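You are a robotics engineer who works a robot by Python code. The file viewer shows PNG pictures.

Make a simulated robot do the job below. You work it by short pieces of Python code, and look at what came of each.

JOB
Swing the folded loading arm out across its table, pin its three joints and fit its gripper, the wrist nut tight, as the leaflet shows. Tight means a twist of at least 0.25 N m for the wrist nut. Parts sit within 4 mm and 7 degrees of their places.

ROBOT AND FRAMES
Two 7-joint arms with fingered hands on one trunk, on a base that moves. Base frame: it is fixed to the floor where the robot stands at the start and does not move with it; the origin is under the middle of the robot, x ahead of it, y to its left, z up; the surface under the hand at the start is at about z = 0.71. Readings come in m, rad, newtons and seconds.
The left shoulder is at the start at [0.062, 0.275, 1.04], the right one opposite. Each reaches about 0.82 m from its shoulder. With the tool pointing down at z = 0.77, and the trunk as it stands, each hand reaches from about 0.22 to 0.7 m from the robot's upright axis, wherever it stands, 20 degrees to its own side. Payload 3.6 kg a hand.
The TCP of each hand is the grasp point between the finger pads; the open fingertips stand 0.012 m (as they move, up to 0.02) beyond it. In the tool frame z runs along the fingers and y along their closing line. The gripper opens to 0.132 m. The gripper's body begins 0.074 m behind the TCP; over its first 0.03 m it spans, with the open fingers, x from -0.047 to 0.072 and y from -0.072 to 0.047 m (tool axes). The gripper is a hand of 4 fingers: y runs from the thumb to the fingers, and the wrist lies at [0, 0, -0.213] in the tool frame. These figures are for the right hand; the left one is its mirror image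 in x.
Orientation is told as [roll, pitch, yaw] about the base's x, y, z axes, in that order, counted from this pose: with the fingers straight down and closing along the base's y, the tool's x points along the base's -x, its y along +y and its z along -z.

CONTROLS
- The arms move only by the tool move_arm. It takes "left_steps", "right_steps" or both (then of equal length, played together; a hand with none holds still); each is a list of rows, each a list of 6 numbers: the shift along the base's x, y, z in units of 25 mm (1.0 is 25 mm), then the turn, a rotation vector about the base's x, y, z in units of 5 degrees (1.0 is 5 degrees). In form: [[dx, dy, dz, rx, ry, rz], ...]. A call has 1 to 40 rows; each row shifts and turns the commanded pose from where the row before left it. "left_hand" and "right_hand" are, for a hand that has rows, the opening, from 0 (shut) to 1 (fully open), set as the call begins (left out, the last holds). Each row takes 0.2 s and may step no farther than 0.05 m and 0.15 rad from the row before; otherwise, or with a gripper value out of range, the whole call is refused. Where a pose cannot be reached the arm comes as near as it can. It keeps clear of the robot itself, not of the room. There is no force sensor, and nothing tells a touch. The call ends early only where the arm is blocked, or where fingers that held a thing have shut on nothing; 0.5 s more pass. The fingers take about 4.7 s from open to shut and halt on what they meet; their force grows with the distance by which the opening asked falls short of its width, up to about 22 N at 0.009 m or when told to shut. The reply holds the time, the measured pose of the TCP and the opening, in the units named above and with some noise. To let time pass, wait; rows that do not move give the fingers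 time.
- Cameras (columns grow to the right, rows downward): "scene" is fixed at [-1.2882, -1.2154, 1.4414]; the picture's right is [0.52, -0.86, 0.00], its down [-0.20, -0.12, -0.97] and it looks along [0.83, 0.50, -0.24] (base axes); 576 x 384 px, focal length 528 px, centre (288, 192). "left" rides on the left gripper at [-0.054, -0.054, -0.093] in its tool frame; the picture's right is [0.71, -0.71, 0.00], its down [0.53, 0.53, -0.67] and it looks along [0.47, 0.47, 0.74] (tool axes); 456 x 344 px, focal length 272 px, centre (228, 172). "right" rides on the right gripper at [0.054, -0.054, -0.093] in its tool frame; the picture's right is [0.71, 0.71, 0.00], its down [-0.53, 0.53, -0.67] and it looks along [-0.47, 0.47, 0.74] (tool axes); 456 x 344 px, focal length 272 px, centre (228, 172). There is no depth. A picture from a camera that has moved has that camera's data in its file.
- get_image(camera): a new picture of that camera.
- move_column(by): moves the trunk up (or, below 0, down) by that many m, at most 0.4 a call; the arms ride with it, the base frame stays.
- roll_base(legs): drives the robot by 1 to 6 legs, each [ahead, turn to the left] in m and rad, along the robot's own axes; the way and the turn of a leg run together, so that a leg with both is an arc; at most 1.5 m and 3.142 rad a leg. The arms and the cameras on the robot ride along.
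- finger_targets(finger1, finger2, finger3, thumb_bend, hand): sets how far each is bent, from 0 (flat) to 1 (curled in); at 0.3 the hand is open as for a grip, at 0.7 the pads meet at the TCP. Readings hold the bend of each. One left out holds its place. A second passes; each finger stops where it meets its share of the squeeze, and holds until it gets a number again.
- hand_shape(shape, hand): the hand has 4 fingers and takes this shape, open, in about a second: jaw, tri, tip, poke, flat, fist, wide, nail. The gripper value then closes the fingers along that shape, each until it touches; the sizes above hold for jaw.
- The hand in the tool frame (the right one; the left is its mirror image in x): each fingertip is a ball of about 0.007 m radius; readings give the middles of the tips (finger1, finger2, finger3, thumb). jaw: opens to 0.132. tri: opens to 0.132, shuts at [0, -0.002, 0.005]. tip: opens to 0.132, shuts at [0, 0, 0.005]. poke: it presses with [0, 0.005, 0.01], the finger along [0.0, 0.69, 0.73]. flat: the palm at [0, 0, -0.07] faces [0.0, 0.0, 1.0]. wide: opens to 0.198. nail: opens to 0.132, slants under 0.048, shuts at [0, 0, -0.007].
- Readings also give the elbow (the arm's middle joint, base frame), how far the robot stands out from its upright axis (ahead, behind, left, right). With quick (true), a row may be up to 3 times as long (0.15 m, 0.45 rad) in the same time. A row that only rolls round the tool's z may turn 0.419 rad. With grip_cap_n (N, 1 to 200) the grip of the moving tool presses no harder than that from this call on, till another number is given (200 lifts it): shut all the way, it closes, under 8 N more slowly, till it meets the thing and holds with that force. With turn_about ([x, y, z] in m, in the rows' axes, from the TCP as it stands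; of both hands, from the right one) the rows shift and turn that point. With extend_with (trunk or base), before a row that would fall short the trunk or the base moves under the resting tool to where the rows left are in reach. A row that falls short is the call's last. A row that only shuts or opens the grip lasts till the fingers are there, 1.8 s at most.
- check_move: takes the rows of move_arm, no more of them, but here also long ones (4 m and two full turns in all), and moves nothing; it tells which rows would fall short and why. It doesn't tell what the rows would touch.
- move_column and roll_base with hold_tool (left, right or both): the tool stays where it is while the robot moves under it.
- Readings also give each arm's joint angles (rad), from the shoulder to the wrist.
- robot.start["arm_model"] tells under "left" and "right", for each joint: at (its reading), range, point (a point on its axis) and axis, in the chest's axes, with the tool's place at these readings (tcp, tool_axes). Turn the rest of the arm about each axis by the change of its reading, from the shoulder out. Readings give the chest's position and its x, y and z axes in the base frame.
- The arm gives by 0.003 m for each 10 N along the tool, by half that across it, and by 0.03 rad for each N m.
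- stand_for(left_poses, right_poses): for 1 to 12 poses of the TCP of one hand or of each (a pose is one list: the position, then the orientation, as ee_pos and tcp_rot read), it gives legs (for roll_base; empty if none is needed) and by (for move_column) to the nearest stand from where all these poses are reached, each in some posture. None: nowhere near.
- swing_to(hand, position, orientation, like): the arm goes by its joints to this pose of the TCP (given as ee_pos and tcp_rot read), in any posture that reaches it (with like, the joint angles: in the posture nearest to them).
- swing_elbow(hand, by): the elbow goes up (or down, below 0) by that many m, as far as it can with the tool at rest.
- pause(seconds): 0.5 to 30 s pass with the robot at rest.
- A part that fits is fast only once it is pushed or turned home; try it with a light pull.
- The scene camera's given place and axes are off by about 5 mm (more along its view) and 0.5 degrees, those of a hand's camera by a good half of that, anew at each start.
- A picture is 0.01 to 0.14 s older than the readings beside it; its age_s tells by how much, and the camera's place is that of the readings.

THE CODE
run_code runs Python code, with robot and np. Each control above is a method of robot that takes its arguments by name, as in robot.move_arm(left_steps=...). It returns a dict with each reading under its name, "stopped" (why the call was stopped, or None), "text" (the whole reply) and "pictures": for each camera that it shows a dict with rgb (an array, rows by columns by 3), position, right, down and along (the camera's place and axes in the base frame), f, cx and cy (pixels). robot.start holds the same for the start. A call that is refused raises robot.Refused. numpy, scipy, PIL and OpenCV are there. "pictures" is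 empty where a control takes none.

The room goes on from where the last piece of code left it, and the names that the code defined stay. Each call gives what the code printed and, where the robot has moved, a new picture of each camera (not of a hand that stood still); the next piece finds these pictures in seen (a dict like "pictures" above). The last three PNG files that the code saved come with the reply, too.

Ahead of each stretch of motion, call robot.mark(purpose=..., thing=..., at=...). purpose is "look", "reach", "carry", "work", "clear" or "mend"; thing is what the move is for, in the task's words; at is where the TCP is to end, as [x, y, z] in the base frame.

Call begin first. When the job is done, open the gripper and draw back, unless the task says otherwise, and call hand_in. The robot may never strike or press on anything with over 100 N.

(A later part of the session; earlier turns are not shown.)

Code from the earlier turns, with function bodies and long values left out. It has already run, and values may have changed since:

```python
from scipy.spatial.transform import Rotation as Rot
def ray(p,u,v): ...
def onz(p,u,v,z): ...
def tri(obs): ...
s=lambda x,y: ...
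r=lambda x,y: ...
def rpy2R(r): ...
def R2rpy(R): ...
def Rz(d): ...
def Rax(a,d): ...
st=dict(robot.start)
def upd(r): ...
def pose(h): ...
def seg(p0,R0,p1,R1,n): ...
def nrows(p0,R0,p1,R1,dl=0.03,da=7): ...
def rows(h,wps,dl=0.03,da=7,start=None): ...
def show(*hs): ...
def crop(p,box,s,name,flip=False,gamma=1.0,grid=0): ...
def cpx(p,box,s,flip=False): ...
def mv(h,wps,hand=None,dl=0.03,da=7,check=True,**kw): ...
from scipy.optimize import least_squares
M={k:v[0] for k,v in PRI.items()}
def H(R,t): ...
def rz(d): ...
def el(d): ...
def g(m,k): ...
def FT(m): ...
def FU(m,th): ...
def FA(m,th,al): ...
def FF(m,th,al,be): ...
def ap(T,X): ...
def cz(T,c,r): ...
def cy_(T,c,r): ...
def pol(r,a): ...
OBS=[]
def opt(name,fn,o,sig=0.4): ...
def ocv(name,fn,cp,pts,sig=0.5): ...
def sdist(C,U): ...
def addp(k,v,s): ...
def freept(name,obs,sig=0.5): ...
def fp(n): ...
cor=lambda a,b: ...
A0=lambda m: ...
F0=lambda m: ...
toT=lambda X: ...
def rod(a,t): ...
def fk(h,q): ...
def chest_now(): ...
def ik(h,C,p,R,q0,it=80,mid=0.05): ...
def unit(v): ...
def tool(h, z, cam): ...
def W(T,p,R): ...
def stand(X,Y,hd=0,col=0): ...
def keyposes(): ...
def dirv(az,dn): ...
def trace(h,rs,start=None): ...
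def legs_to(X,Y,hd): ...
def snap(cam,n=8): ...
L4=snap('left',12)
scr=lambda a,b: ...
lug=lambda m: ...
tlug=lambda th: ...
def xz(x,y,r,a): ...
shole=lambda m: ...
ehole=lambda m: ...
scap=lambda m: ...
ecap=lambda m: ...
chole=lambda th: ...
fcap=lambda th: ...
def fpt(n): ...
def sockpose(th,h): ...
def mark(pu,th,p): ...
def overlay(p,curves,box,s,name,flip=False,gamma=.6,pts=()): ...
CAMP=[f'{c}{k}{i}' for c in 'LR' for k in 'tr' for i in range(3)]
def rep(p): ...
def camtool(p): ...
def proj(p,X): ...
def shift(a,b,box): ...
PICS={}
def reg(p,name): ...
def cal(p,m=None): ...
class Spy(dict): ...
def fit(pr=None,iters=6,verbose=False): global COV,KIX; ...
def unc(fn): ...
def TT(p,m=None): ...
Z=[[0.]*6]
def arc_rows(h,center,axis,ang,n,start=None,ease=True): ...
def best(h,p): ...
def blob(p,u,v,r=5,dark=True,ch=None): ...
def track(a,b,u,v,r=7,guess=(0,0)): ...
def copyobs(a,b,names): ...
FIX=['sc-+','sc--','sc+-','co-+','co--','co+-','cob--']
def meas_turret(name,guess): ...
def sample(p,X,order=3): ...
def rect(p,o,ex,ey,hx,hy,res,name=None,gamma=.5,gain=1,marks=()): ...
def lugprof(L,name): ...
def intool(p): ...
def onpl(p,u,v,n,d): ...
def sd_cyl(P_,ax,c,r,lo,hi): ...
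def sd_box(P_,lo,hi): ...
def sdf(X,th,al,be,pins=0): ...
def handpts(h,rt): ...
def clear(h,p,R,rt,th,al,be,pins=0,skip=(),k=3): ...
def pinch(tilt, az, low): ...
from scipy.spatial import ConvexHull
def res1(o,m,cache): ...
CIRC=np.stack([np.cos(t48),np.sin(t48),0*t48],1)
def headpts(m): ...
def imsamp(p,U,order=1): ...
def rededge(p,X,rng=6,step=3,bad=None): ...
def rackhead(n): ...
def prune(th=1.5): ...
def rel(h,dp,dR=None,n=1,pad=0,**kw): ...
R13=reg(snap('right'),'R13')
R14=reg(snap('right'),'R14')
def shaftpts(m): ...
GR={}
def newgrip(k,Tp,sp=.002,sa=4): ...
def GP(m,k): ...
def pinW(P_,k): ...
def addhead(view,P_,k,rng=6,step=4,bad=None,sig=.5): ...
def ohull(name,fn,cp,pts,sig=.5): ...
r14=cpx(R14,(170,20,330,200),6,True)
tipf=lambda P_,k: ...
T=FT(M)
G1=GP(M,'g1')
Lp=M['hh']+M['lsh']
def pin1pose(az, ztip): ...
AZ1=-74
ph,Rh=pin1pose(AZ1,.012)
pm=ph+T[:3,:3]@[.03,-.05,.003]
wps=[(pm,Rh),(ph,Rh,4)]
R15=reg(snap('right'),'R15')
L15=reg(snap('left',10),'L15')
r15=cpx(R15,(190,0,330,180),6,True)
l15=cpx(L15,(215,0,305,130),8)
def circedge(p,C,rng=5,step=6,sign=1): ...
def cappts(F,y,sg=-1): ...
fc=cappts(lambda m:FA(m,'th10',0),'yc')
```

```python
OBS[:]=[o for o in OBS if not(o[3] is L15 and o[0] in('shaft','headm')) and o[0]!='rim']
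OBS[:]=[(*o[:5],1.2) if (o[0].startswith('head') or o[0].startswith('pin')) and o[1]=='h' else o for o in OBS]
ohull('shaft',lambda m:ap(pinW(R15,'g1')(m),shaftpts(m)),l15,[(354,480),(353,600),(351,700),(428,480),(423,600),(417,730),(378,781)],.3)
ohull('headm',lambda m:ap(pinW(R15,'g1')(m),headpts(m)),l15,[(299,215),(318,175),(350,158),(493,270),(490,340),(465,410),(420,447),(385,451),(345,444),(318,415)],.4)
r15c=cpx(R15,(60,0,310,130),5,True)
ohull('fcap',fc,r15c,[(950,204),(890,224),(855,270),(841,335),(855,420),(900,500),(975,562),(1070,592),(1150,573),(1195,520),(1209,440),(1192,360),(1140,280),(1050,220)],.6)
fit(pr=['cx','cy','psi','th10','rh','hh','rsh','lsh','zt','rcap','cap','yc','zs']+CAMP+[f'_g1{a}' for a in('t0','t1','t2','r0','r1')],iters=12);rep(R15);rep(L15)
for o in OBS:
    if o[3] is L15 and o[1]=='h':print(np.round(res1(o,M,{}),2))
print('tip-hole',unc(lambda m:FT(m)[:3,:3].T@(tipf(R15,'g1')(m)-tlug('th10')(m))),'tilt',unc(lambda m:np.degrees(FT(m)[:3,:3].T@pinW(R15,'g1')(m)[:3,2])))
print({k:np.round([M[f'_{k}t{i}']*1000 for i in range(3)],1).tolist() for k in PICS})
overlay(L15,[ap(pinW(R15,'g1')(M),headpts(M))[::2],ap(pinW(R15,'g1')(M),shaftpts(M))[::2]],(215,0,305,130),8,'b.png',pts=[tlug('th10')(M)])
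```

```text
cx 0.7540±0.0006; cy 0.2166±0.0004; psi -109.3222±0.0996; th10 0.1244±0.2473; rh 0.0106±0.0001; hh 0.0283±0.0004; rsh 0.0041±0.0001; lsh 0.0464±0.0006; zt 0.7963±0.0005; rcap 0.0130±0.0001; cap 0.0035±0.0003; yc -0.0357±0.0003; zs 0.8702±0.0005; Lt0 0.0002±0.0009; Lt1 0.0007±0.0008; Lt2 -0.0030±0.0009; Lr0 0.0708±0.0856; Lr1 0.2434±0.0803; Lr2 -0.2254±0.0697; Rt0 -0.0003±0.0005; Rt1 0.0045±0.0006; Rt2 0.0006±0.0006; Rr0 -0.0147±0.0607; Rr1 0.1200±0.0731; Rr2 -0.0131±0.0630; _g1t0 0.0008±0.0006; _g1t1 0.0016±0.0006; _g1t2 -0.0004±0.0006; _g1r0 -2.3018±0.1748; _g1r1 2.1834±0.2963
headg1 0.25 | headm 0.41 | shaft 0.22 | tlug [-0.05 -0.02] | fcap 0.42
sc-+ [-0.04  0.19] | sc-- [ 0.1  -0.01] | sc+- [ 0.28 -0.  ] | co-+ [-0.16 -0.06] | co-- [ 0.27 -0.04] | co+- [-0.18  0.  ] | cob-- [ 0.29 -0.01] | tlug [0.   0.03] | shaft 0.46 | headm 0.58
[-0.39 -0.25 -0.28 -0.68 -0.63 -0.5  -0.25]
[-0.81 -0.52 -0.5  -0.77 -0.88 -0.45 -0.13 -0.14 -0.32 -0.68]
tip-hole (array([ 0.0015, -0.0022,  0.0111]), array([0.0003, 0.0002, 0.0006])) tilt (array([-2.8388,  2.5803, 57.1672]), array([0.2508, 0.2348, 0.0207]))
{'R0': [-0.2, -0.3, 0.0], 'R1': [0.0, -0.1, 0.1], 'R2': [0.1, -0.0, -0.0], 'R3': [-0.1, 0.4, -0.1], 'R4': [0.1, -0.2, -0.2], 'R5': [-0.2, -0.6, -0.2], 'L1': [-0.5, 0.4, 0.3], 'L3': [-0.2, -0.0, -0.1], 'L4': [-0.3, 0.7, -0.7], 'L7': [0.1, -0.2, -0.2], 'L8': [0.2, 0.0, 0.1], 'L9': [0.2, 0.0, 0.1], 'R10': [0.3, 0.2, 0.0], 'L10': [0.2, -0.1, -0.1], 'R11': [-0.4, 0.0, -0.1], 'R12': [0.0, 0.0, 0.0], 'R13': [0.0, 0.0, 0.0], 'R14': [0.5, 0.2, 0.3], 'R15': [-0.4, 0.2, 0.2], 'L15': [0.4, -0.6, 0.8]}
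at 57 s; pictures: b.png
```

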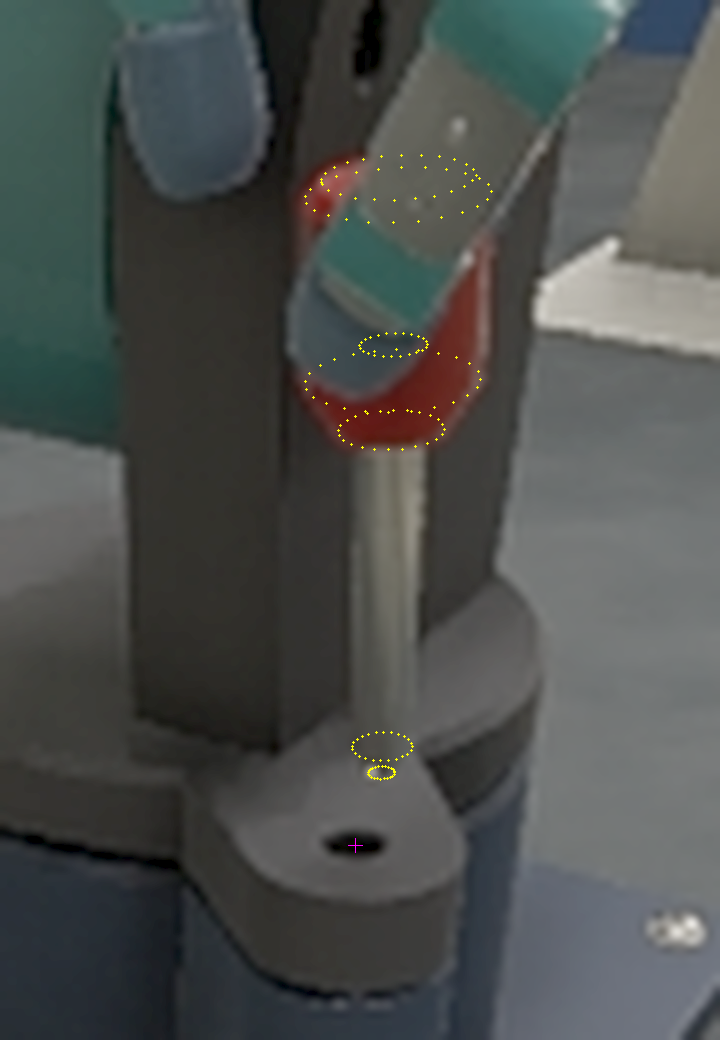

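```python
G1=GP(M,'g1');Lp=M['hh']+M['lsh'];T=FT(M)
for az in(-80,-75,-72,-69):print(az,clear('right',*pin1pose(az,-M['lsh']),[.063,.017,.027,.014],0,110,-45,k=2))
AZ1=-72
def goto(h,P_,p,R,n=2,pad=2,**kw):
    Tt=TT(P_);print('move',FT(M)[:3,:3].T@(p-Tt[:3,3]),np.degrees(Rot.from_matrix(R@Tt[:3,:3].T).as_rotvec()));return rel(h,p-Tt[:3,3],R@Tt[:3,:3].T,n,pad,**kw)
p,R=pin1pose(AZ1,.003);mark('carry','pin',p)
goto('right',R15,p,R,n=3)
R16=reg(snap('right'),'R16');L16=reg(snap('left',10),'L16')
copyobs(L4,L16,['sc-+','sc--','co-+','co--','cob--'])
print('in hand shift',shift(R15,R16,(225,115,255,160)))
overlay(R16,[ap(pinW(R16,'g1')(M),shaftpts(M))[::4]],(235,15,305,105),10,'a.png',flip=True,pts=[tlug('th10')(M)],gamma=.5)
overlay(L16,[ap(pinW(R16,'g1')(M),headpts(M))[::4],ap(pinW(R16,'g1')(M),shaftpts(M))[::4]],(235,40,285,120),12,'b.png',pts=[tlug('th10')(M)])
```

```text
-80 [(-4.9, 'cheek', 'f3p'), (8.9, 'lug', 'thd')]
-75 [(-3.2, 'cheek', 'f3p'), (8.9, 'lug', 'thd')]
-72 [(-2.1, 'cheek', 'f3p'), (8.9, 'lug', 'thd')]
-69 [(-1.1, 'cheek', 'f3p'), (8.9, 'lug', 'thd')]
move [ 0.0019 -0.0009 -0.0081] [ 1.8014 -3.3903 -0.8494]
t 58.5 stopped None
right [0.7181, 0.2858, 0.8691] [  3.6 -31.1  -7.5] w 0.049 bend [0.36, 0.63, 0.58, 0.65] q [1.888, 0.377, -1.491, 1.545, 1.265, -1.197, -0.134] elb [0.4664, 0.0404, 1.1031]
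in hand shift [-0.4452 -0.1775]
at 59 s; pictures: scene, right, a.png, b.png
```

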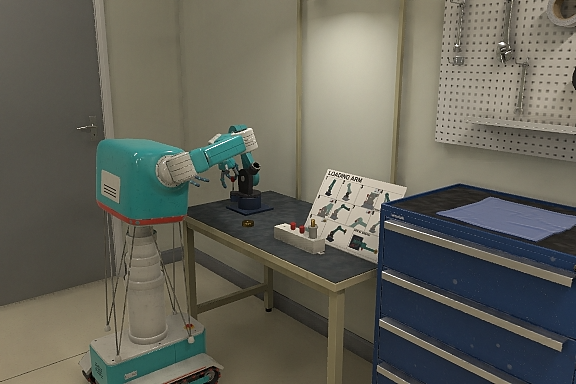

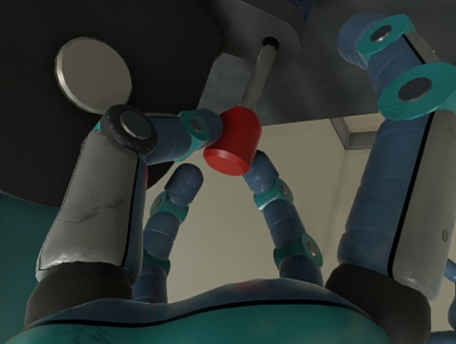

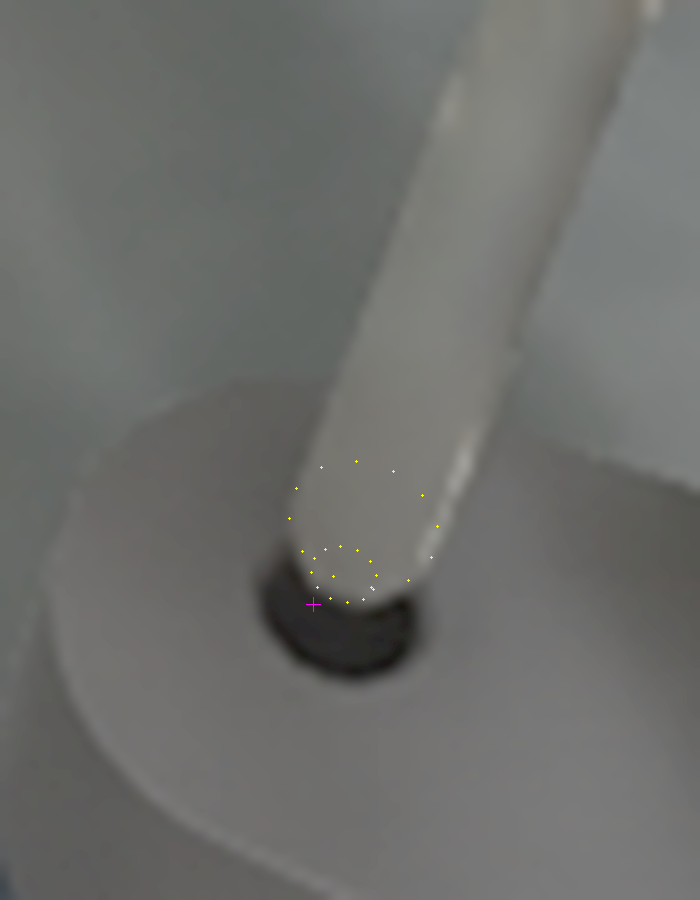

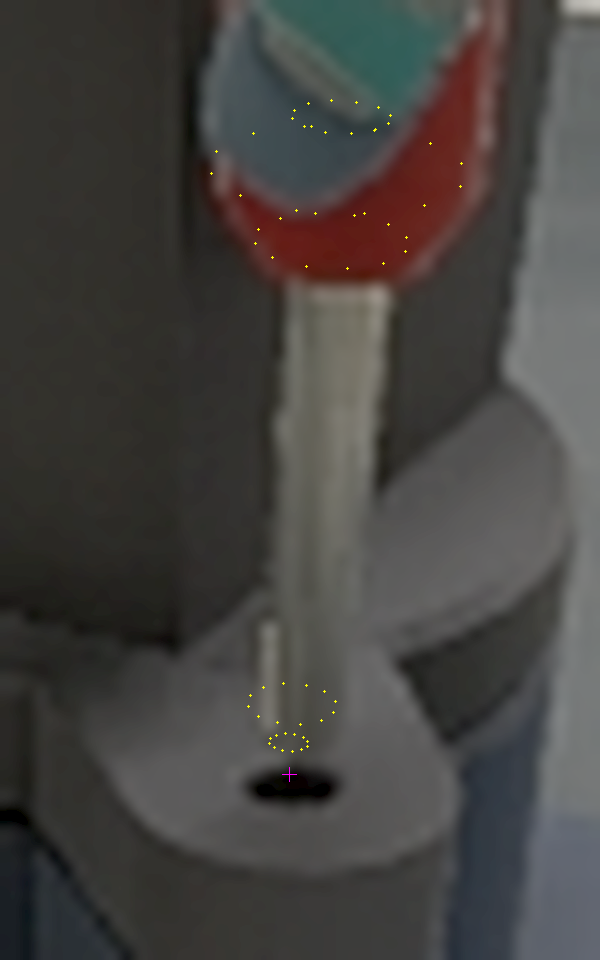

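```python
r16=cpx(R16,(235,15,305,105),10,True);l16=cpx(L16,(235,40,285,120),12)
addp('rhole',.0044,.0005)
holec=lambda m:cz(FU(m,'th10'),[m['lx'],m['ly'],m['zt']],m['rhole'])
ocv('holec',holec,r16,[(272,555),(257,595),(275,645),(315,674),(360,682),(400,665),(420,628)],.3)
ocv('holec',holec,r15,[(293,845),(305,818),(338,806),(372,822),(386,852),(372,882),(342,890),(308,876)],.3)
opt('tlug',tlug('th10'),blob(*l16(293,788),r=4.5),.25)
ohull('shaft',lambda m:ap(pinW(R16,'g1')(m),shaftpts(m)),l16,[(286,310),(277,450),(259,640),(256,700),(391,310),(381,450),(364,630),(355,710)],.3)
ohull('headm',lambda m:ap(pinW(R16,'g1')(m),headpts(m)),l16,[(500,60),(490,160),(450,238),(340,283),(245,243),(215,190)],.4)
fit(pr=['th10','rhole','lsh','tch','tcr'],iters=8);rep(R16);rep(L16)
print('tip-hole',unc(lambda m:FT(m)[:3,:3].T@(tipf(R16,'g1')(m)-tlug('th10')(m))),'tilt',unc(lambda m:np.degrees(FT(m)[:3,:3].T@pinW(R16,'g1')(m)[:3,2])))
G1=GP(M,'g1');Lp=M['hh']+M['lsh'];T=FT(M);print(G1)
for az in(-72,-66,-60,-55):print(az,[clear('right',*pin1pose(az,z),[.063,.017,.027,.014],0,110,-45,k=1) for z in(0,-.015,-.03,-.046)])
```

```text
th10 0.1888±0.2338; rhole 0.0045±0.0001; lsh 0.0464±0.0006; tch 0.0041±0.0007; tcr 0.0022±0.0005
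holec 0.24
sc-+ [-0.03  0.08] | sc-- [ 0.04 -0.1 ] | co-+ [-0.13 -0.12] | co-- [ 0.26 -0.15] | cob-- [ 0.28 -0.08] | tlug [-0.03  0.03] | shaft 0.36 | headm 0.48
tip-hole (array([-0.0001, -0.0004,  0.0029]), array([0.0002, 0.0002, 0.0006])) tilt (array([ 0.2038,  0.2555, 57.2948]), array([0.2104, 0.1816, 0.0008]))
[[-0.4804  0.7064 -0.5199 -0.0049]
 [ 0.8077  0.5874  0.0518  0.003 ]
 [ 0.342  -0.395  -0.8526 -0.0039]
 [ 0.      0.      0.      1.    ]]
-72 [[(4.1, 'cheek', 'f3d')], [(1.9, 'cheek', 'f3m')], [(0.2, 'cheek', 'f3m')], [(-2.6, 'cheek', 'f3p')]]
-66 [[(5.9, 'cap', 'thm')], [(4.6, 'cheek', 'f3m')], [(2.7, 'cheek', 'f3m')], [(-0.4, 'cheek', 'f3p')]]
-60 [[(2.8, 'cap', 'thm')], [(2.4, 'cap', 'thm')], [(3.6, 'cheek', 'thm')], [(0.9, 'cheek', 'f3p')]]
-55 [[(0.4, 'cap', 'thm')], [(-0.9, 'cap', 'thm')], [(0.5, 'cap', 'thp')], [(0.7, 'cheek', 'thm')]]
at 59 s; pictures: none, as the robot has not moved
```

```python
p,R=pin1pose(-65,-.024);mark('work','pin',pin1pose(-62,-.046)[0])
Tt=TT(R16);pa,Ra=pin1pose(-72,0.001)
rs=rows('right',[(pa,Ra,1),(p,R,6)],start=(Tt[:3,3],Tt[:3,:3]))
upd(robot.move_arm(right_steps=rs+Z));show('right');print(p,st['right_fingertips'])
R17=reg(snap('right'),'R17');L17=reg(snap('left',10),'L17')
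print('in hand shift',shift(R16,R17,(225,115,255,160)))
crop(R17,(60,0,340,290),3,'a.png',flip=True,gamma=.5)
crop(L17,(215,0,305,150),6,'b.png',gamma=.6)
```

```text
t 60.2 stopped None
right [0.7189, 0.2863, 0.8422] [  3.3 -31.   -1.4] w 0.049 bend [0.36, 0.63, 0.58, 0.65] q [1.834, 0.384, -1.515, 1.559, 1.222, -1.124, -0.22] elb [0.4714, 0.029, 1.087]
[0.7178 0.2855 0.8407] [[0.0632, -0.0001, 0.0049], [0.0003, 0.0165, 0.007], [-0.027, 0.0003, 0.0054], [0.0, -0.0135, 0.0047]]
in hand shift [-0.0881 -0.1456]
at 60 s; pictures: scene, right, a.png, b.png
```

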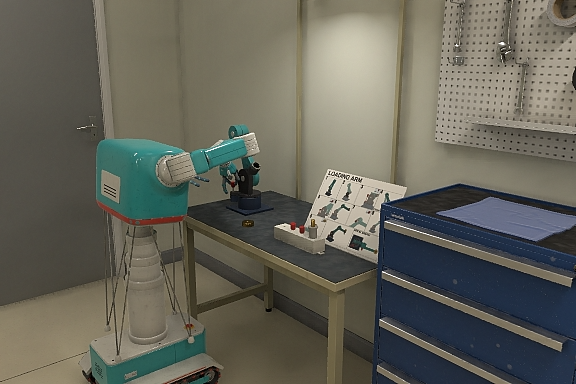

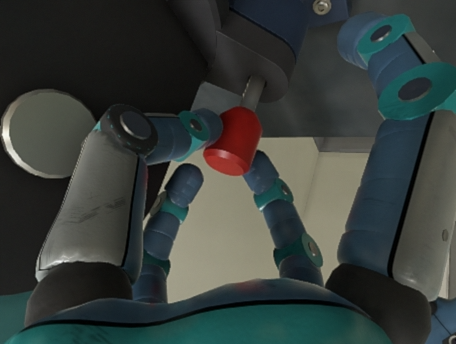

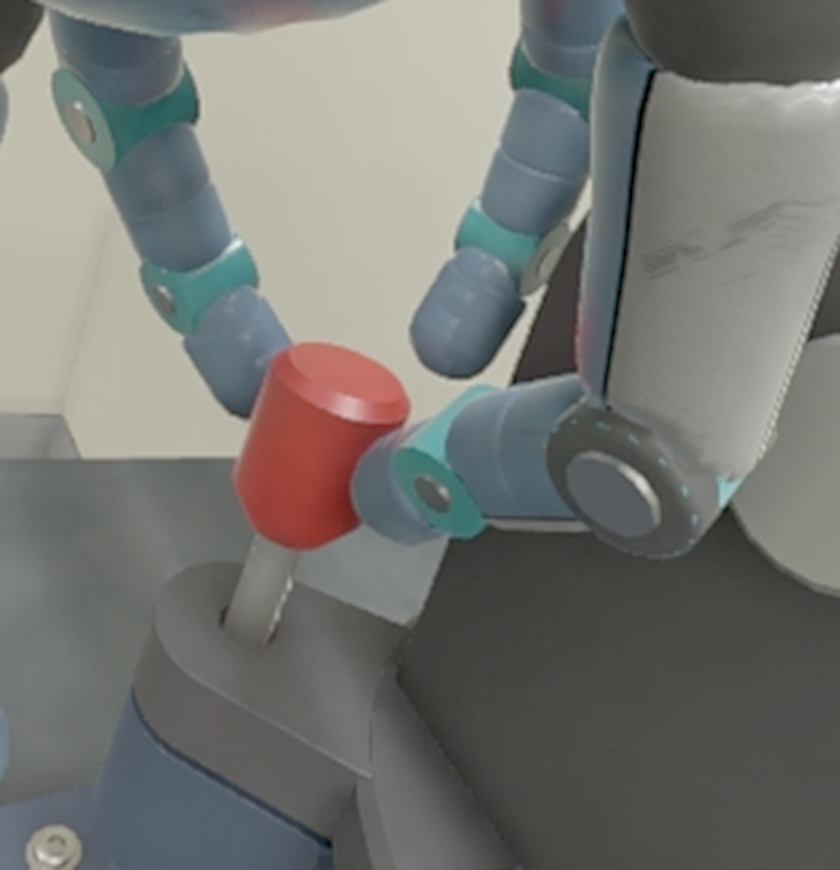

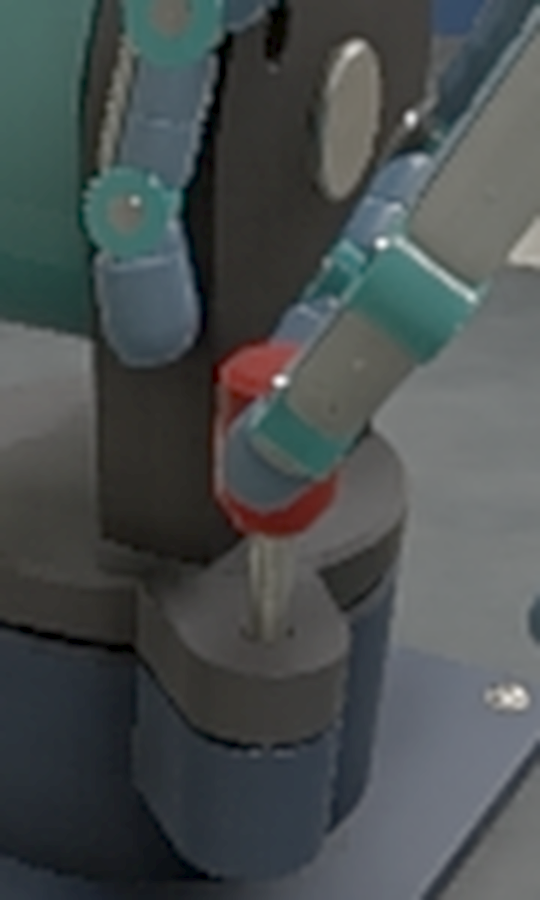

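```python
Tt=TT(R17);c=tlug('th10')(M);dR=Rz(3);d=(dR-np.eye(3))@(Tt[:3,3]-c)+[0,0,-.026]
rel('right',d,dR,n=7,pad=1);print(st['right_fingertips'])
R18=reg(snap('right'),'R18');L18=reg(snap('left',10),'L18')
print(TT(R17)[:3,3],TT(R18)[:3,3],'in hand shift',shift(R16,R18,(222,128,255,170)))
crop(R18,(160,50,320,200),5,'a.png',flip=True,gamma=.5)
crop(L18,(225,50,295,140),10,'b.png',gamma=.6)
```

```text
t 62.3 stopped None
right [0.718, 0.2882, 0.8177] [  3.2 -31.4   1.9] w 0.0502 bend [0.36, 0.65, 0.58, 0.67] q [1.798, 0.379, -1.55, 1.564, 1.178, -1.063, -0.244] elb [0.4706, 0.0241, 1.0731]
[[0.0632, -0.0001, 0.0049], [0.0003, 0.0143, 0.0059], [-0.027, 0.0003, 0.0054], [0.0, -0.0174, 0.008]]
[0.7177 0.2848 0.8402] [0.7182 0.2874 0.8169] in hand shift [-6.8871  0.4618]
at 62 s; pictures: scene, right, a.png, b.png
```

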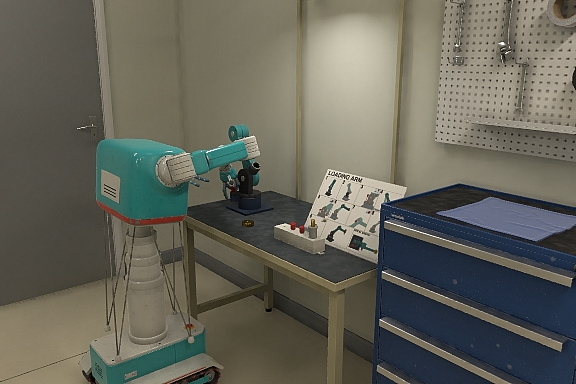

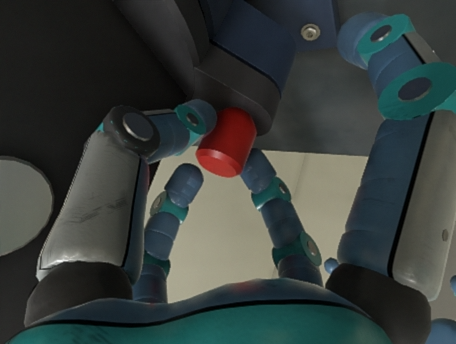

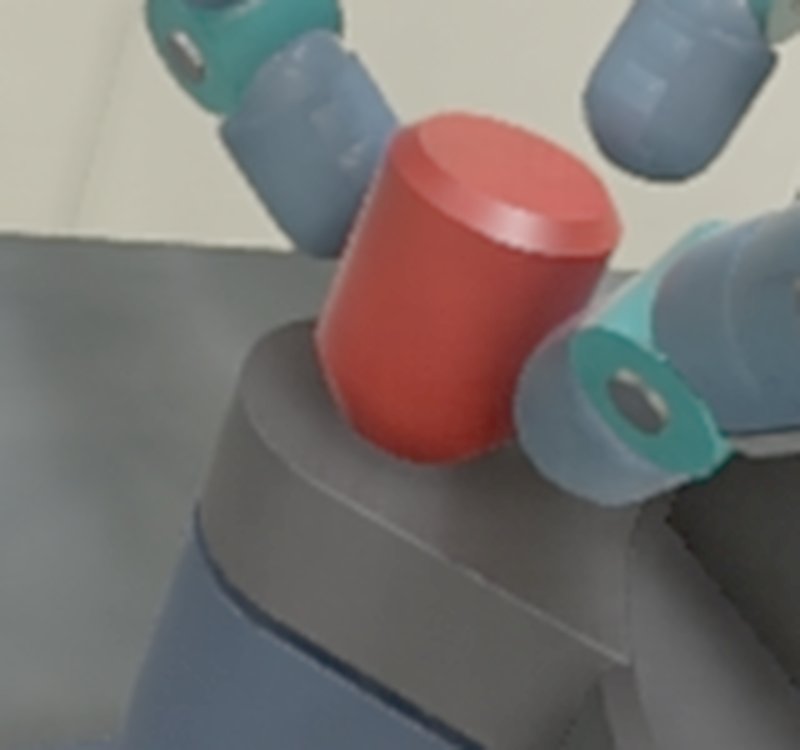

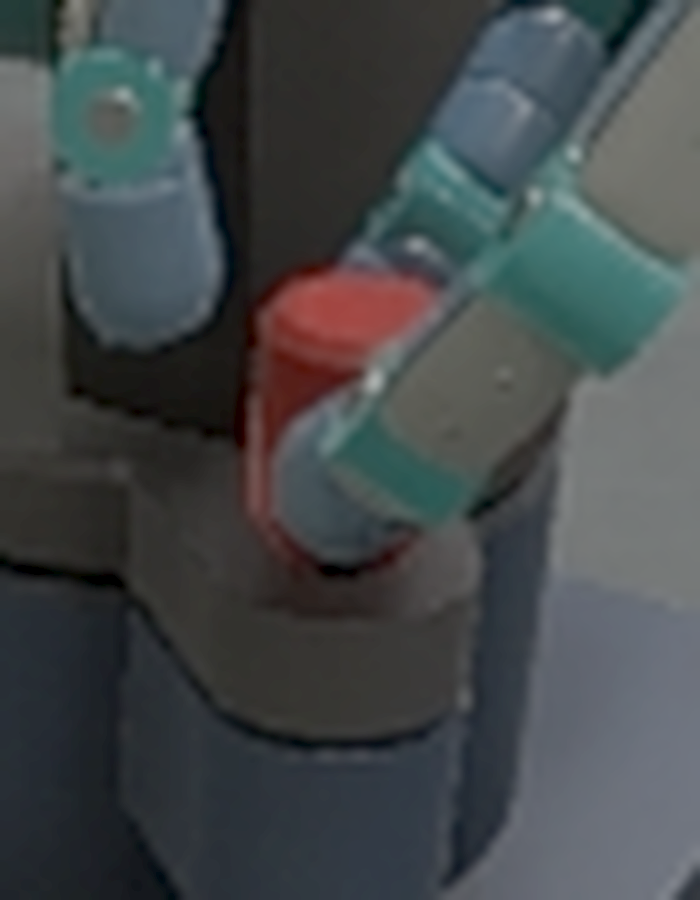

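```python
def quickfit(fn,x0,obs,prior=None):
    def f(x):
        out=[]
        for p,U in obs:
            C=proj(cal(p),fn(x));v=ConvexHull(C).vertices;out.append(sdist(C[np.r_[v,v[0]]],U))
        if prior is not None: out.append((x-x0)/prior)
        return np.concatenate(out)
    r=least_squares(f,x0,x_scale=1e-3,diff_step=None,loss='soft_l1',f_scale=.5);return r.x,np.median(np.abs(r.fun))
def pin1h(L):
    c=tlug('th10')(M);fn=lambda x:headpts(M)+c+[x[0],x[1],M['hh']+x[2]]
    U=rededge(L,fn([0,0,0]),rng=7,step=1.5,bad=lambda u:False);x,e=quickfit(fn,np.zeros(3),[(L,U)],np.array([.0003,.0003,.01]));print(len(U),'offset mm',x*1000,e);return x
copyobs(L4,L18,['sc-+','sc--','co-+','co--','cob--']);fit(pr=[],iters=2)
x=pin1h(L18)
overlay(L18,[(headpts(M)+tlug('th10')(M)+[0,0,M['hh']])[::2]],(240,70,280,120),20,'a.png')
overlay(R18,[(headpts(M)+tlug('th10')(M)+[0,0,M['hh']])[::2],cz(FU(M,'th10'),[M['lx'],M['ly'],M['zt']],.016)],(160,50,320,200),5,'b.png',flip=True)
```

```text
14 offset mm [0.4327 0.016  1.3942] 0.2214016133585222
at 62 s; pictures: a.png, b.png
```

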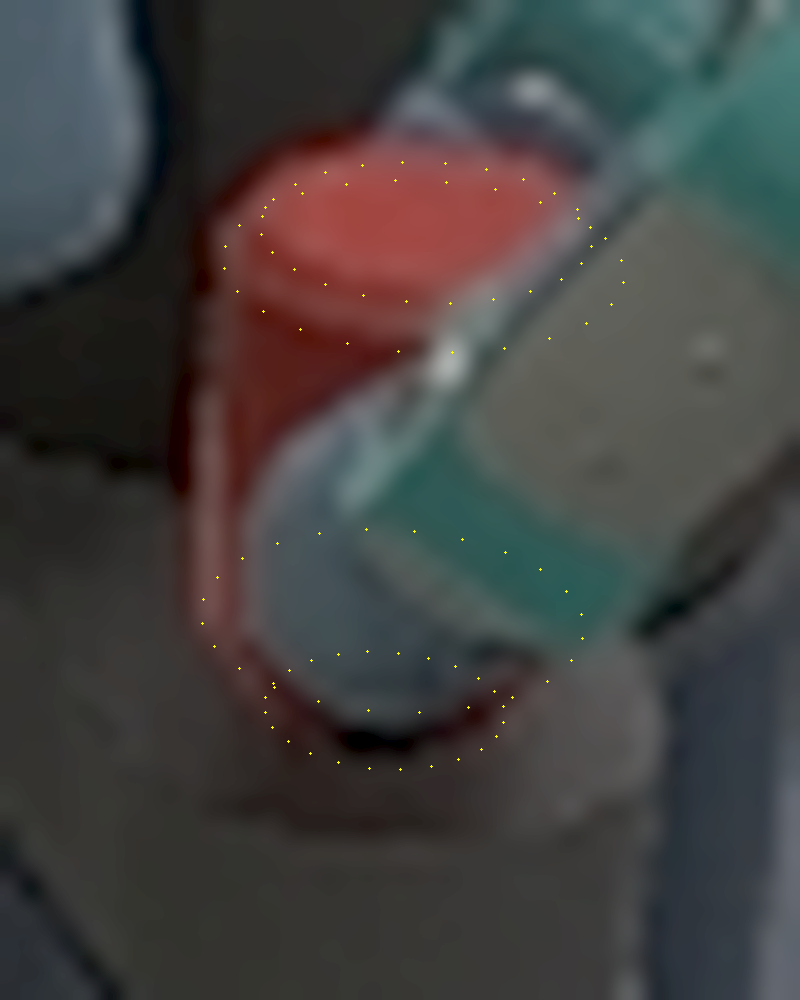

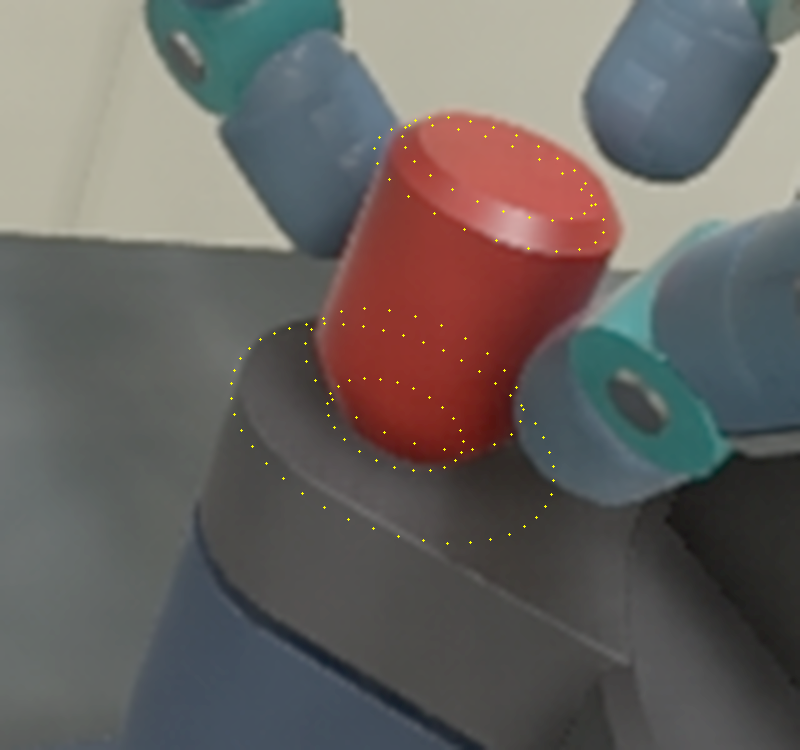

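```python
mark('work','pin',pose('right')[0]+[0,0,.006])
rel('right',[0,0,.0065],n=3,pad=1);print(st['right_fingertips'])
R19=reg(snap('right'),'R19');L19=reg(snap('left',10),'L19')
copyobs(L4,L19,['sc-+','sc--','co-+','co--','cob--']);fit(pr=[],iters=2)
print(TT(R19)[:3,3],'in hand shift',shift(R16,R19,(222,128,255,170)));x=pin1h(L19)
overlay(L19,[(headpts(M)+tlug('th10')(M)+[0,0,M['hh']])[::2]],(240,70,280,120),16,'a.png')
```

```text
t 63.6 stopped None
right [0.718, 0.2863, 0.8226] [  3.2 -31.2   1.9] w 0.049 bend [0.36, 0.63, 0.58, 0.67] q [1.803, 0.382, -1.543, 1.564, 1.19, -1.072, -0.255] elb [0.471, 0.0263, 1.075]
[[0.0632, -0.0001, 0.0049], [0.0004, 0.018, 0.0063], [-0.027, 0.0003, 0.0054], [-0.0002, -0.0126, 0.0061]]

[0.7175 0.2865 0.8218] in hand shift [-1.5295  4.6138]
2 offset mm [0.0885 0.0089 0.4556] 0.29492128716618404
at 64 s; pictures: scene, right, a.png
```

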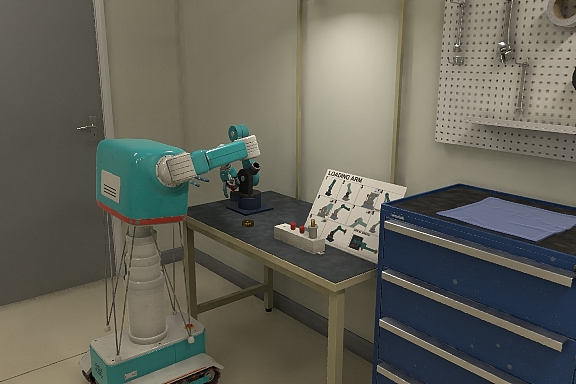

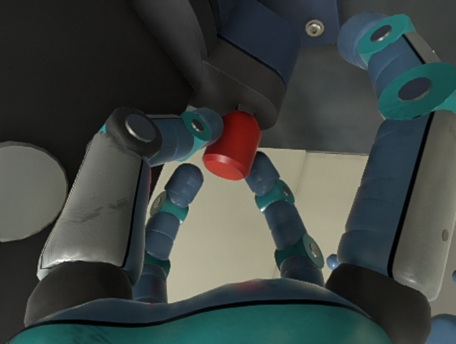

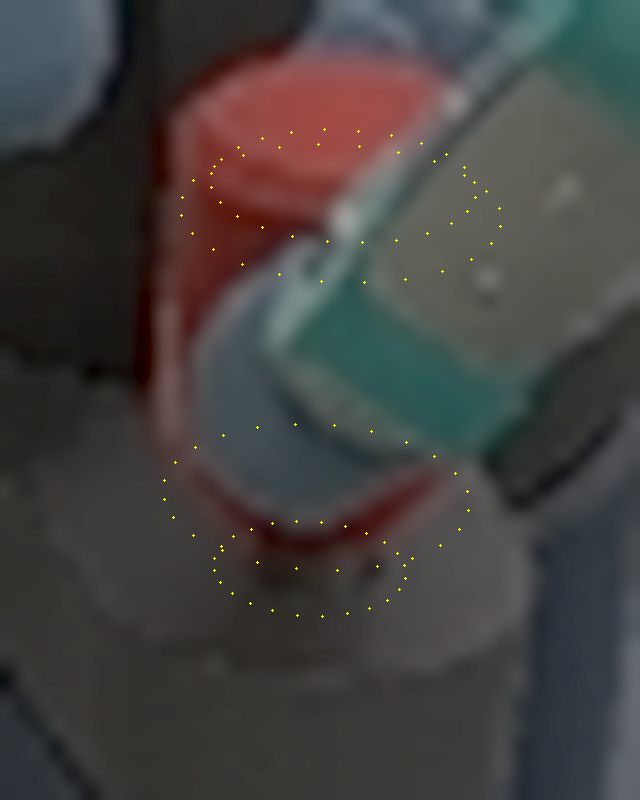

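```python
c=tlug('th10')(M);top=c+[0,0,M['hh']+.001]
mark('work','pin',top+[0,0,.011])
rel('right',[0,0,-.004],n=2)
upd(robot.finger_targets(finger2=0.58,thumb_bend=0.61,hand='right'));print(st['right_fingertips'])
rel('right',[0,0,.0225],n=4)
upd(robot.finger_targets(finger2=0.7,thumb_bend=0.7,hand='right'));upd(robot.pause(seconds=0.6));print(st['right_fingertips'])
R20=reg(snap('right'),'R20');L20=reg(snap('left',10),'L20')
copyobs(L4,L20,['sc-+','sc--','co-+','co--','cob--']);fit(pr=[],iters=2);x=pin1h(L20)
print(FT(M)[:3,:3].T@(ap(TT(R20),st['right_fingertips'])-top).T)
overlay(L20,[(headpts(M)+tlug('th10')(M)+[0,0,M['hh']])[::2]],(235,55,285,120),14,'a.png')
overlay(R20,[(headpts(M)+tlug('th10')(M)+[0,0,M['hh']])[::2]],(160,30,320,200),5,'b.png',flip=True)
```

```text
t 64.2 stopped None
right [0.7184, 0.2858, 0.8195] [  3.2 -31.3   1.9] w 0.049 bend [0.36, 0.63, 0.58, 0.67] q [1.798, 0.38, -1.546, 1.562, 1.183, -1.066, -0.251] elb [0.4686, 0.0249, 1.0717]
[[0.0632, -0.0001, 0.0049], [0.0001, 0.0271, 0.005], [-0.027, 0.0003, 0.0054], [-0.0005, -0.0216, 0.0053]]
t 66.6 stopped None
right [0.719, 0.2859, 0.8397] [  3.1 -31.3   1.9] w 0.051 bend [0.36, 0.57, 0.58, 0.61] q [1.827, 0.398, -1.517, 1.571, 1.222, -1.094, -0.272] elb [0.4664, 0.0275, 1.0847]
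[[0.0632, -0.0001, 0.0049], [0.0003, 0.0072, 0.0057], [-0.027, 0.0003, 0.0054], [0.0002, -0.007, 0.0055]]

58 offset mm [ 0.2263  0.0428 -0.1745] 0.5949274287082129
[[ 0.0202 -0.0061 -0.0081  0.007 ]
 [-0.0493 -0.0017  0.0225  0.0038]
 [-0.0226  0.0098  0.0239  0.0093]]
at 68 s; pictures: scene, right, a.png, b.png
```

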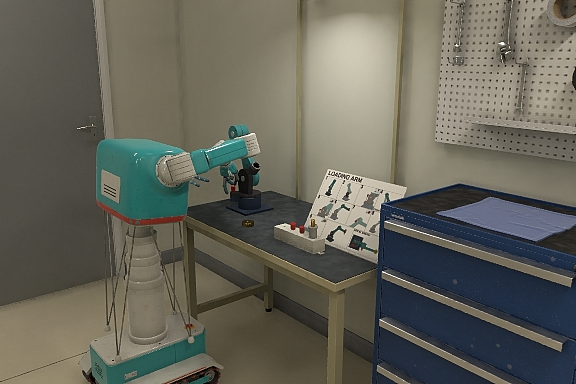

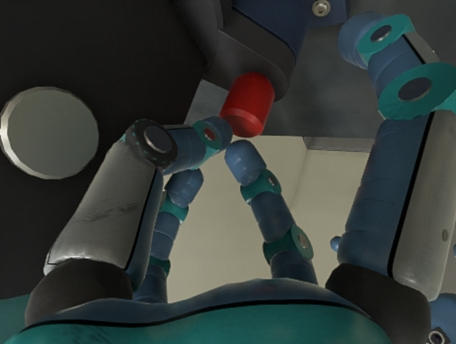

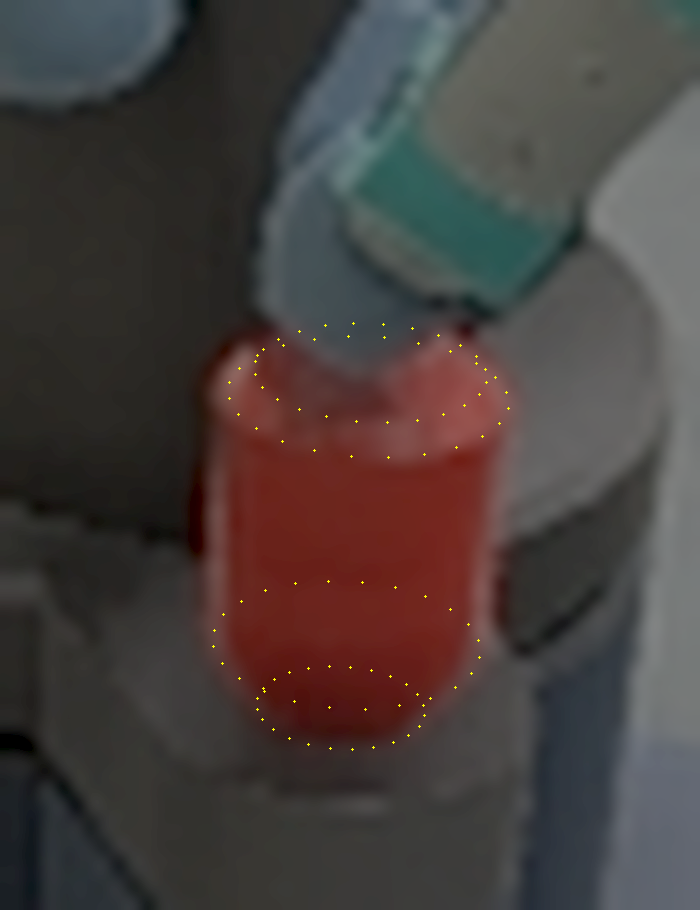

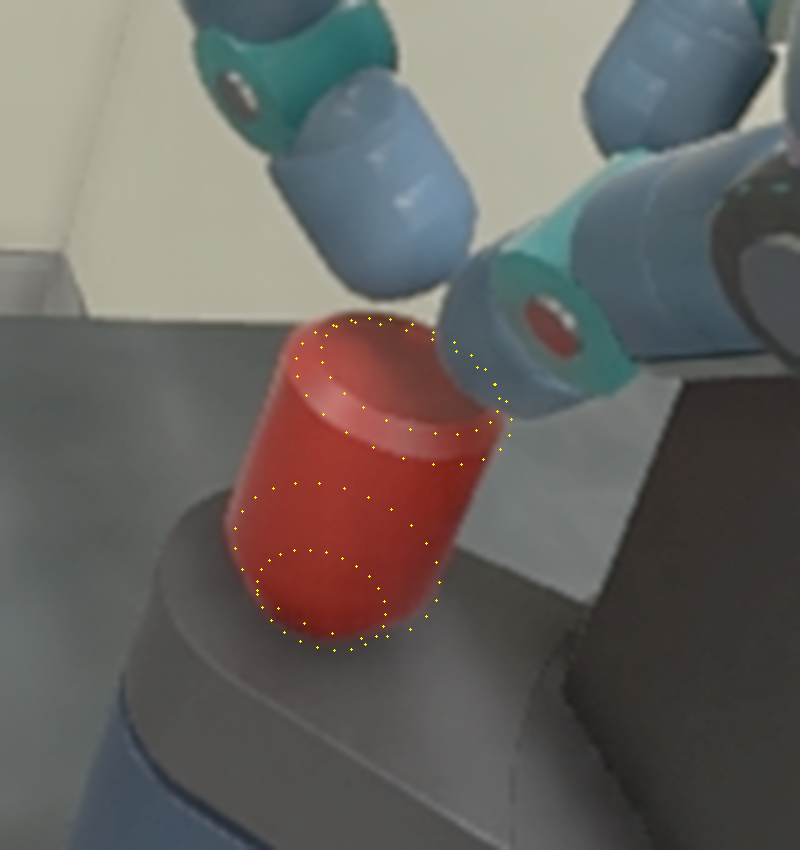

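```python
rel('right',FT(M)[:3,:3]@[-.001,-.001,-.0105],n=5,pad=1);print(st['right_fingertips'])
R21=reg(snap('right'),'R21');L21=reg(snap('left',10),'L21')
copyobs(L4,L21,['sc-+','sc--','co-+','co--','cob--']);fit(pr=[],iters=2);x=pin1h(L21)
print(TT(R21)[:3,3]-TT(R20)[:3,3],shift(L20,L21,(247,96,272,109)),shift(L20,L21,(240,118,280,150)))
overlay(L21,[(headpts(M)+tlug('th10')(M)+[0,0,M['hh']])[::2]],(235,55,285,120),14,'a.png')
```

```text
t 70.1 stopped None
right [0.7186, 0.2867, 0.838] [  3.  -31.9   1.9] w 0.0479 bend [0.36, 0.69, 0.58, 0.7] q [1.819, 0.393, -1.52, 1.569, 1.203, -1.093, -0.264] elb [0.4669, 0.0259, 1.0831]
[[0.0632, -0.0001, 0.0049], [-0.0005, 0.0081, 0.0044], [-0.027, 0.0003, 0.0054], [0.0002, -0.0058, 0.0049]]

53 offset mm [0.1686 0.0322 0.0259] 0.6586573343054585
[-0.0004 -0.0001 -0.0034] [-0.7677  0.5863] [-0.5081  0.2153]
at 70 s; pictures: scene, right, a.png
```

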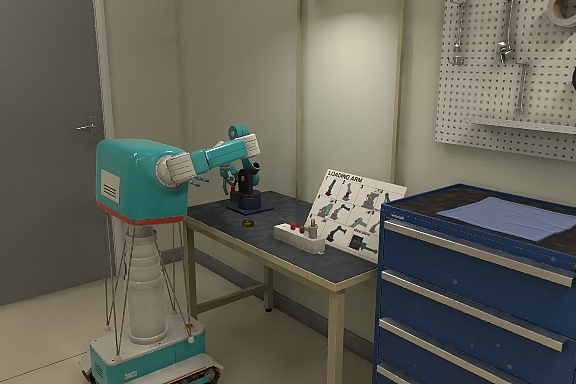

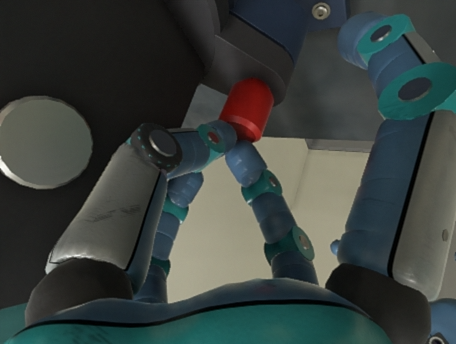

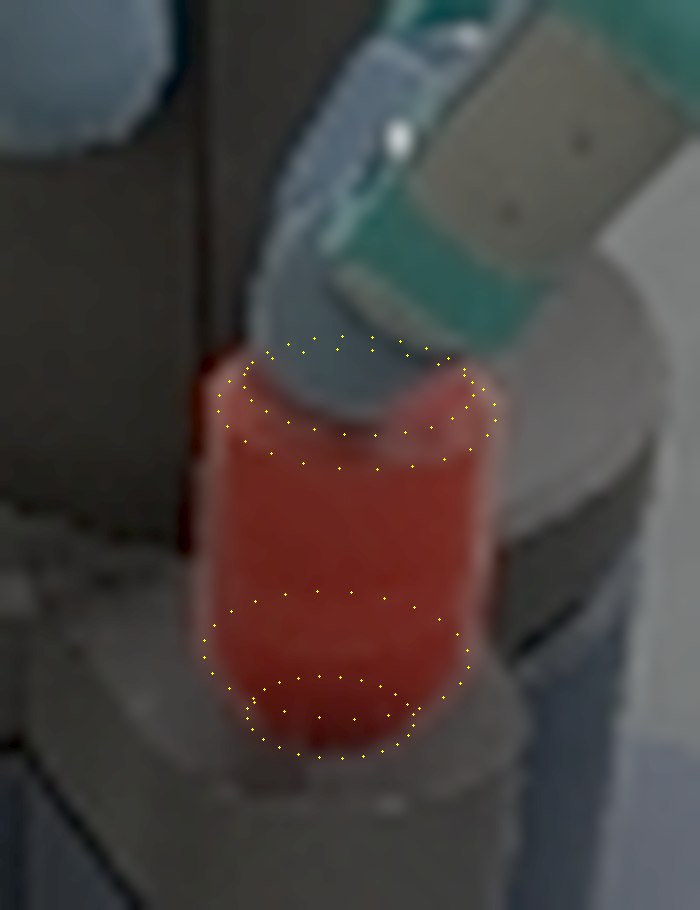

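```python
T=FT(M)
Ru=tool('left',[0,0,-1],[1,0,0])
def uppose(al,h): return W(FA(M,'th10',al),[.125,.010,h],Ru)
for h_ in(.06,.03,.009):print(clear('left',*uppose(110,h_),[.048]*4,0,110,-45,pins=1))
print(clear('left',*uppose(55,.009),[.036]*4,0,55,-100,pins=1))
pl0,Rl0=pose('left');pa,Ra=uppose(110,.10);pb,_=uppose(110,.05)
print(toT(pl0),toT(pa),toT(pb))
print(robot.check_move(left_steps=rows('left',[(pa,Ra,1),(*uppose(110,.009),1)]+[(*uppose(a,.009),1) for a in(95,80,65,50)]))['text'])
Rv=T[:3,:3]@tool('right',[0,0,-1],[0,-1,0]);ph2=fp('pin2')+[0,0,.035]
pr0,Rr0=pose('right');p1=pr0+T[:3,:3]@[0,-.012,.022];p2=pr0+T[:3,:3]@[.03,-.075,.04]
wr=[(p1,Rr0,2),(p2,Rr0,3),(ph2+[0,0,.007],Rv,19)]
print(robot.check_move(right_steps=rows('right',wr))['text'])
print([clear('right',p,R,[.063,.027,.027,.027],0,110,-45,pins=1,k=1)[0] for p,R in trace('right',rows('right',wr))])
q=st['left_joint angles']
for p,R in[(pa,Ra)]+[uppose(a,.009) for a in(110,80,55)]:
    q,e,mg,elb=ik('left',chest_now(),p,R,q);print(q,e,toT(elb))
```

```text
[(27.3, 'upper', 'f1d'), (34.6, 'elbow', 'thd'), (50.1, 'fore', 'thd')]
[(8.2, 'upper', 'f1d'), (18.5, 'elbow', 'thd'), (22.9, 'fore', 'thd')]
[(3.9, 'fore', 'thd'), (8.2, 'upper', 'f1d'), (9.1, 'elbow', 'thm')]
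[(-0.3, 'upper', 'thd'), (7.5, 'fore', 'thd'), (14.9, 'elbow', 'thm')]
[-0.2335 -0.122   0.8703] [-0.1368  0.0095  0.9532] [-0.0898  0.0097  0.9703]
every row is in reach
left fingertips at the last pose, as now bent (base frame): [[0.778, 0.091, 1.007], [0.8, 0.154, 0.928], [0.702, 0.188, 0.928], [0.68, 0.125, 1.007]]
every row is in reach
right fingertips at the last pose, as now bent (base frame): [[0.432, -0.145, 0.82], [0.466, -0.199, 0.82], [0.471, -0.226, 0.82], [0.455, -0.204, 0.82]]
[(4.5, 'cap', 'thm'), (9.0, 'cap', 'thm'), (20.5, 'cheek', 'f3m'), (39.2, 'cheek', 'f3m'), (59.7, 'cheek', 'f3m'), (58.4, 'cap', 'f3m'), (56.0, 'sock', 'f3m'), (46.2, 'sock', 'f3m'), (46.3, 'sock', 'f3p'), (51.6, 'sock', 'f3p'), (63.4, 'sock', 'f3p'), (82.4, 'sock', 'f3p'), (103.3, 'sock', 'f2p'), (114.2, 'sock', 'f2p'), (114.0, 'table', 'f1d'), (113.4, 'table', 'f1d'), (112.9, 'table', 'f1d'), (94.8, 'rack', 'thd'), (79.8, 'rack', 'thd'), (71.3, 'rack', 'thd'), (69.0, 'rack', 'thd'), (67.0, 'rack', 'thd'), (58.4, 'rp3', 'thd'), (39.2, 'rp3', 'thd')]
[ 0.8643  0.4474 -0.0663  1.0537 -0.7858  1.3963 -2.1692] 1.7652102535573011e-16 [-0.3523 -0.2772  0.839 ]
[ 0.9185  0.2867 -0.0476  1.1504 -0.9591  1.2545 -2.0772] 2.2154169068793169e-16 [-0.3011 -0.2657  0.8356]
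[ 1.1859  0.5046 -0.4547  1.2249 -1.1233  1.1194 -1.752 ] 1.874074396780719e-16 [-0.3309 -0.2238  0.9245]
[ 1.5437  0.5305 -0.8994  1.0886 -1.1363  1.133  -1.5764] 1.8868750512450453e-16 [-0.2968 -0.1987  1.0253]
at 70 s; pictures: scene
```

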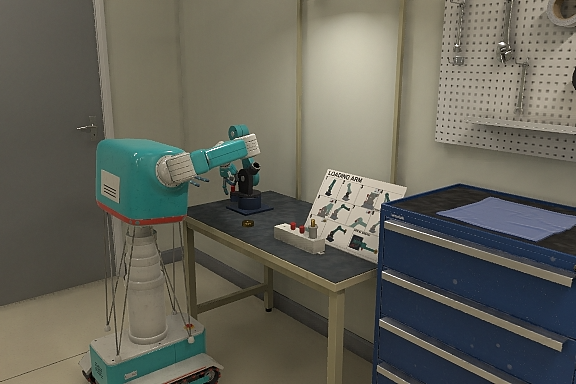

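```python
mark('clear','pin',p2)
upd(robot.move_arm(right_steps=rows('right',[(p1+[0,0,.007],Rr0,2),(p2+[0,0,.007],Rr0,3)])));show('right')
mark('reach','loading arm',uppose(110,.009)[0])
ll=rows('left',[(pa,Ra,16),(pb,Ra,3)]);rr=rows('right',[(ph2,Rv,19)])
upd(robot.move_arm(left_steps=ll+Z,right_steps=rr+Z,left_hand=.62,right_hand=.3));show('left','right');print(st['right_fingertips'],st['left_fingertips'])
R22=reg(snap('right'),'R22');L22=reg(snap('left'),'L22')
overlay(R22,[rackhead('pin2')(M)[::2],rackhead('pin3')(M)[::2]],(100,20,340,220),4,'a.png',flip=True,gamma=.8)
A1=lambda m:FA(m,'th10','al0')
ln=lambda a,b,n=40:np.linspace(a,b,n)
overlay(L22,[ap(A1(M),ln([.04,y,.023],[.19,y,.02])) for y in(-.008,.028)]+[cy_(A1(M),[x,y,0],r_) for x,r_ in((0,M['rs']),(M['L1'],M['re'])) for y in(-.008,.028)],(80,0,376,300),3,'b.png')
```

```text
t 71.6 stopped None
right [0.6373, 0.2835, 0.8776] [  3.2 -31.4   1.8] w 0.0481 bend [0.36, 0.7, 0.58, 0.7] q [1.901, 0.532, -1.471, 1.932, 1.222, -1.213, -0.047] elb [0.4486, -0.003, 1.1187]
t 76.0 stopped None
left [0.7929, 0.2974, 0.9694] [-117.2  -41.6   -0.1] w 0.0808 bend [0.45, 0.45, 0.45, 0.45] q [1.005, 0.696, -0.684, 1.152, -0.169, 1.103, -2.461] elb [0.6364, 0.68, 0.8929]
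right [0.4602, -0.2011, 0.826] [  0.2  -0.1 -64.1] w 0.039 bend [0.58, 0.58, 0.58, 0.58] q [1.548, 1.632, -1.583, 1.782, 1.787, -1.314, -0.37] elb [0.1754, -0.1999, 1.1078]
[[0.0273, 0.0, 0.005], [0.0, 0.0257, 0.0049], [-0.027, 0.0003, 0.0054], [0.0002, -0.026, 0.0041]] [[-0.0469, -0.0002, 0.0055], [0.0003, 0.0469, 0.0049], [0.0471, 0.0001, 0.0049], [-0.0005, -0.0482, 0.0045]]
at 76 s; pictures: scene, right, left, a.png, b.png
```

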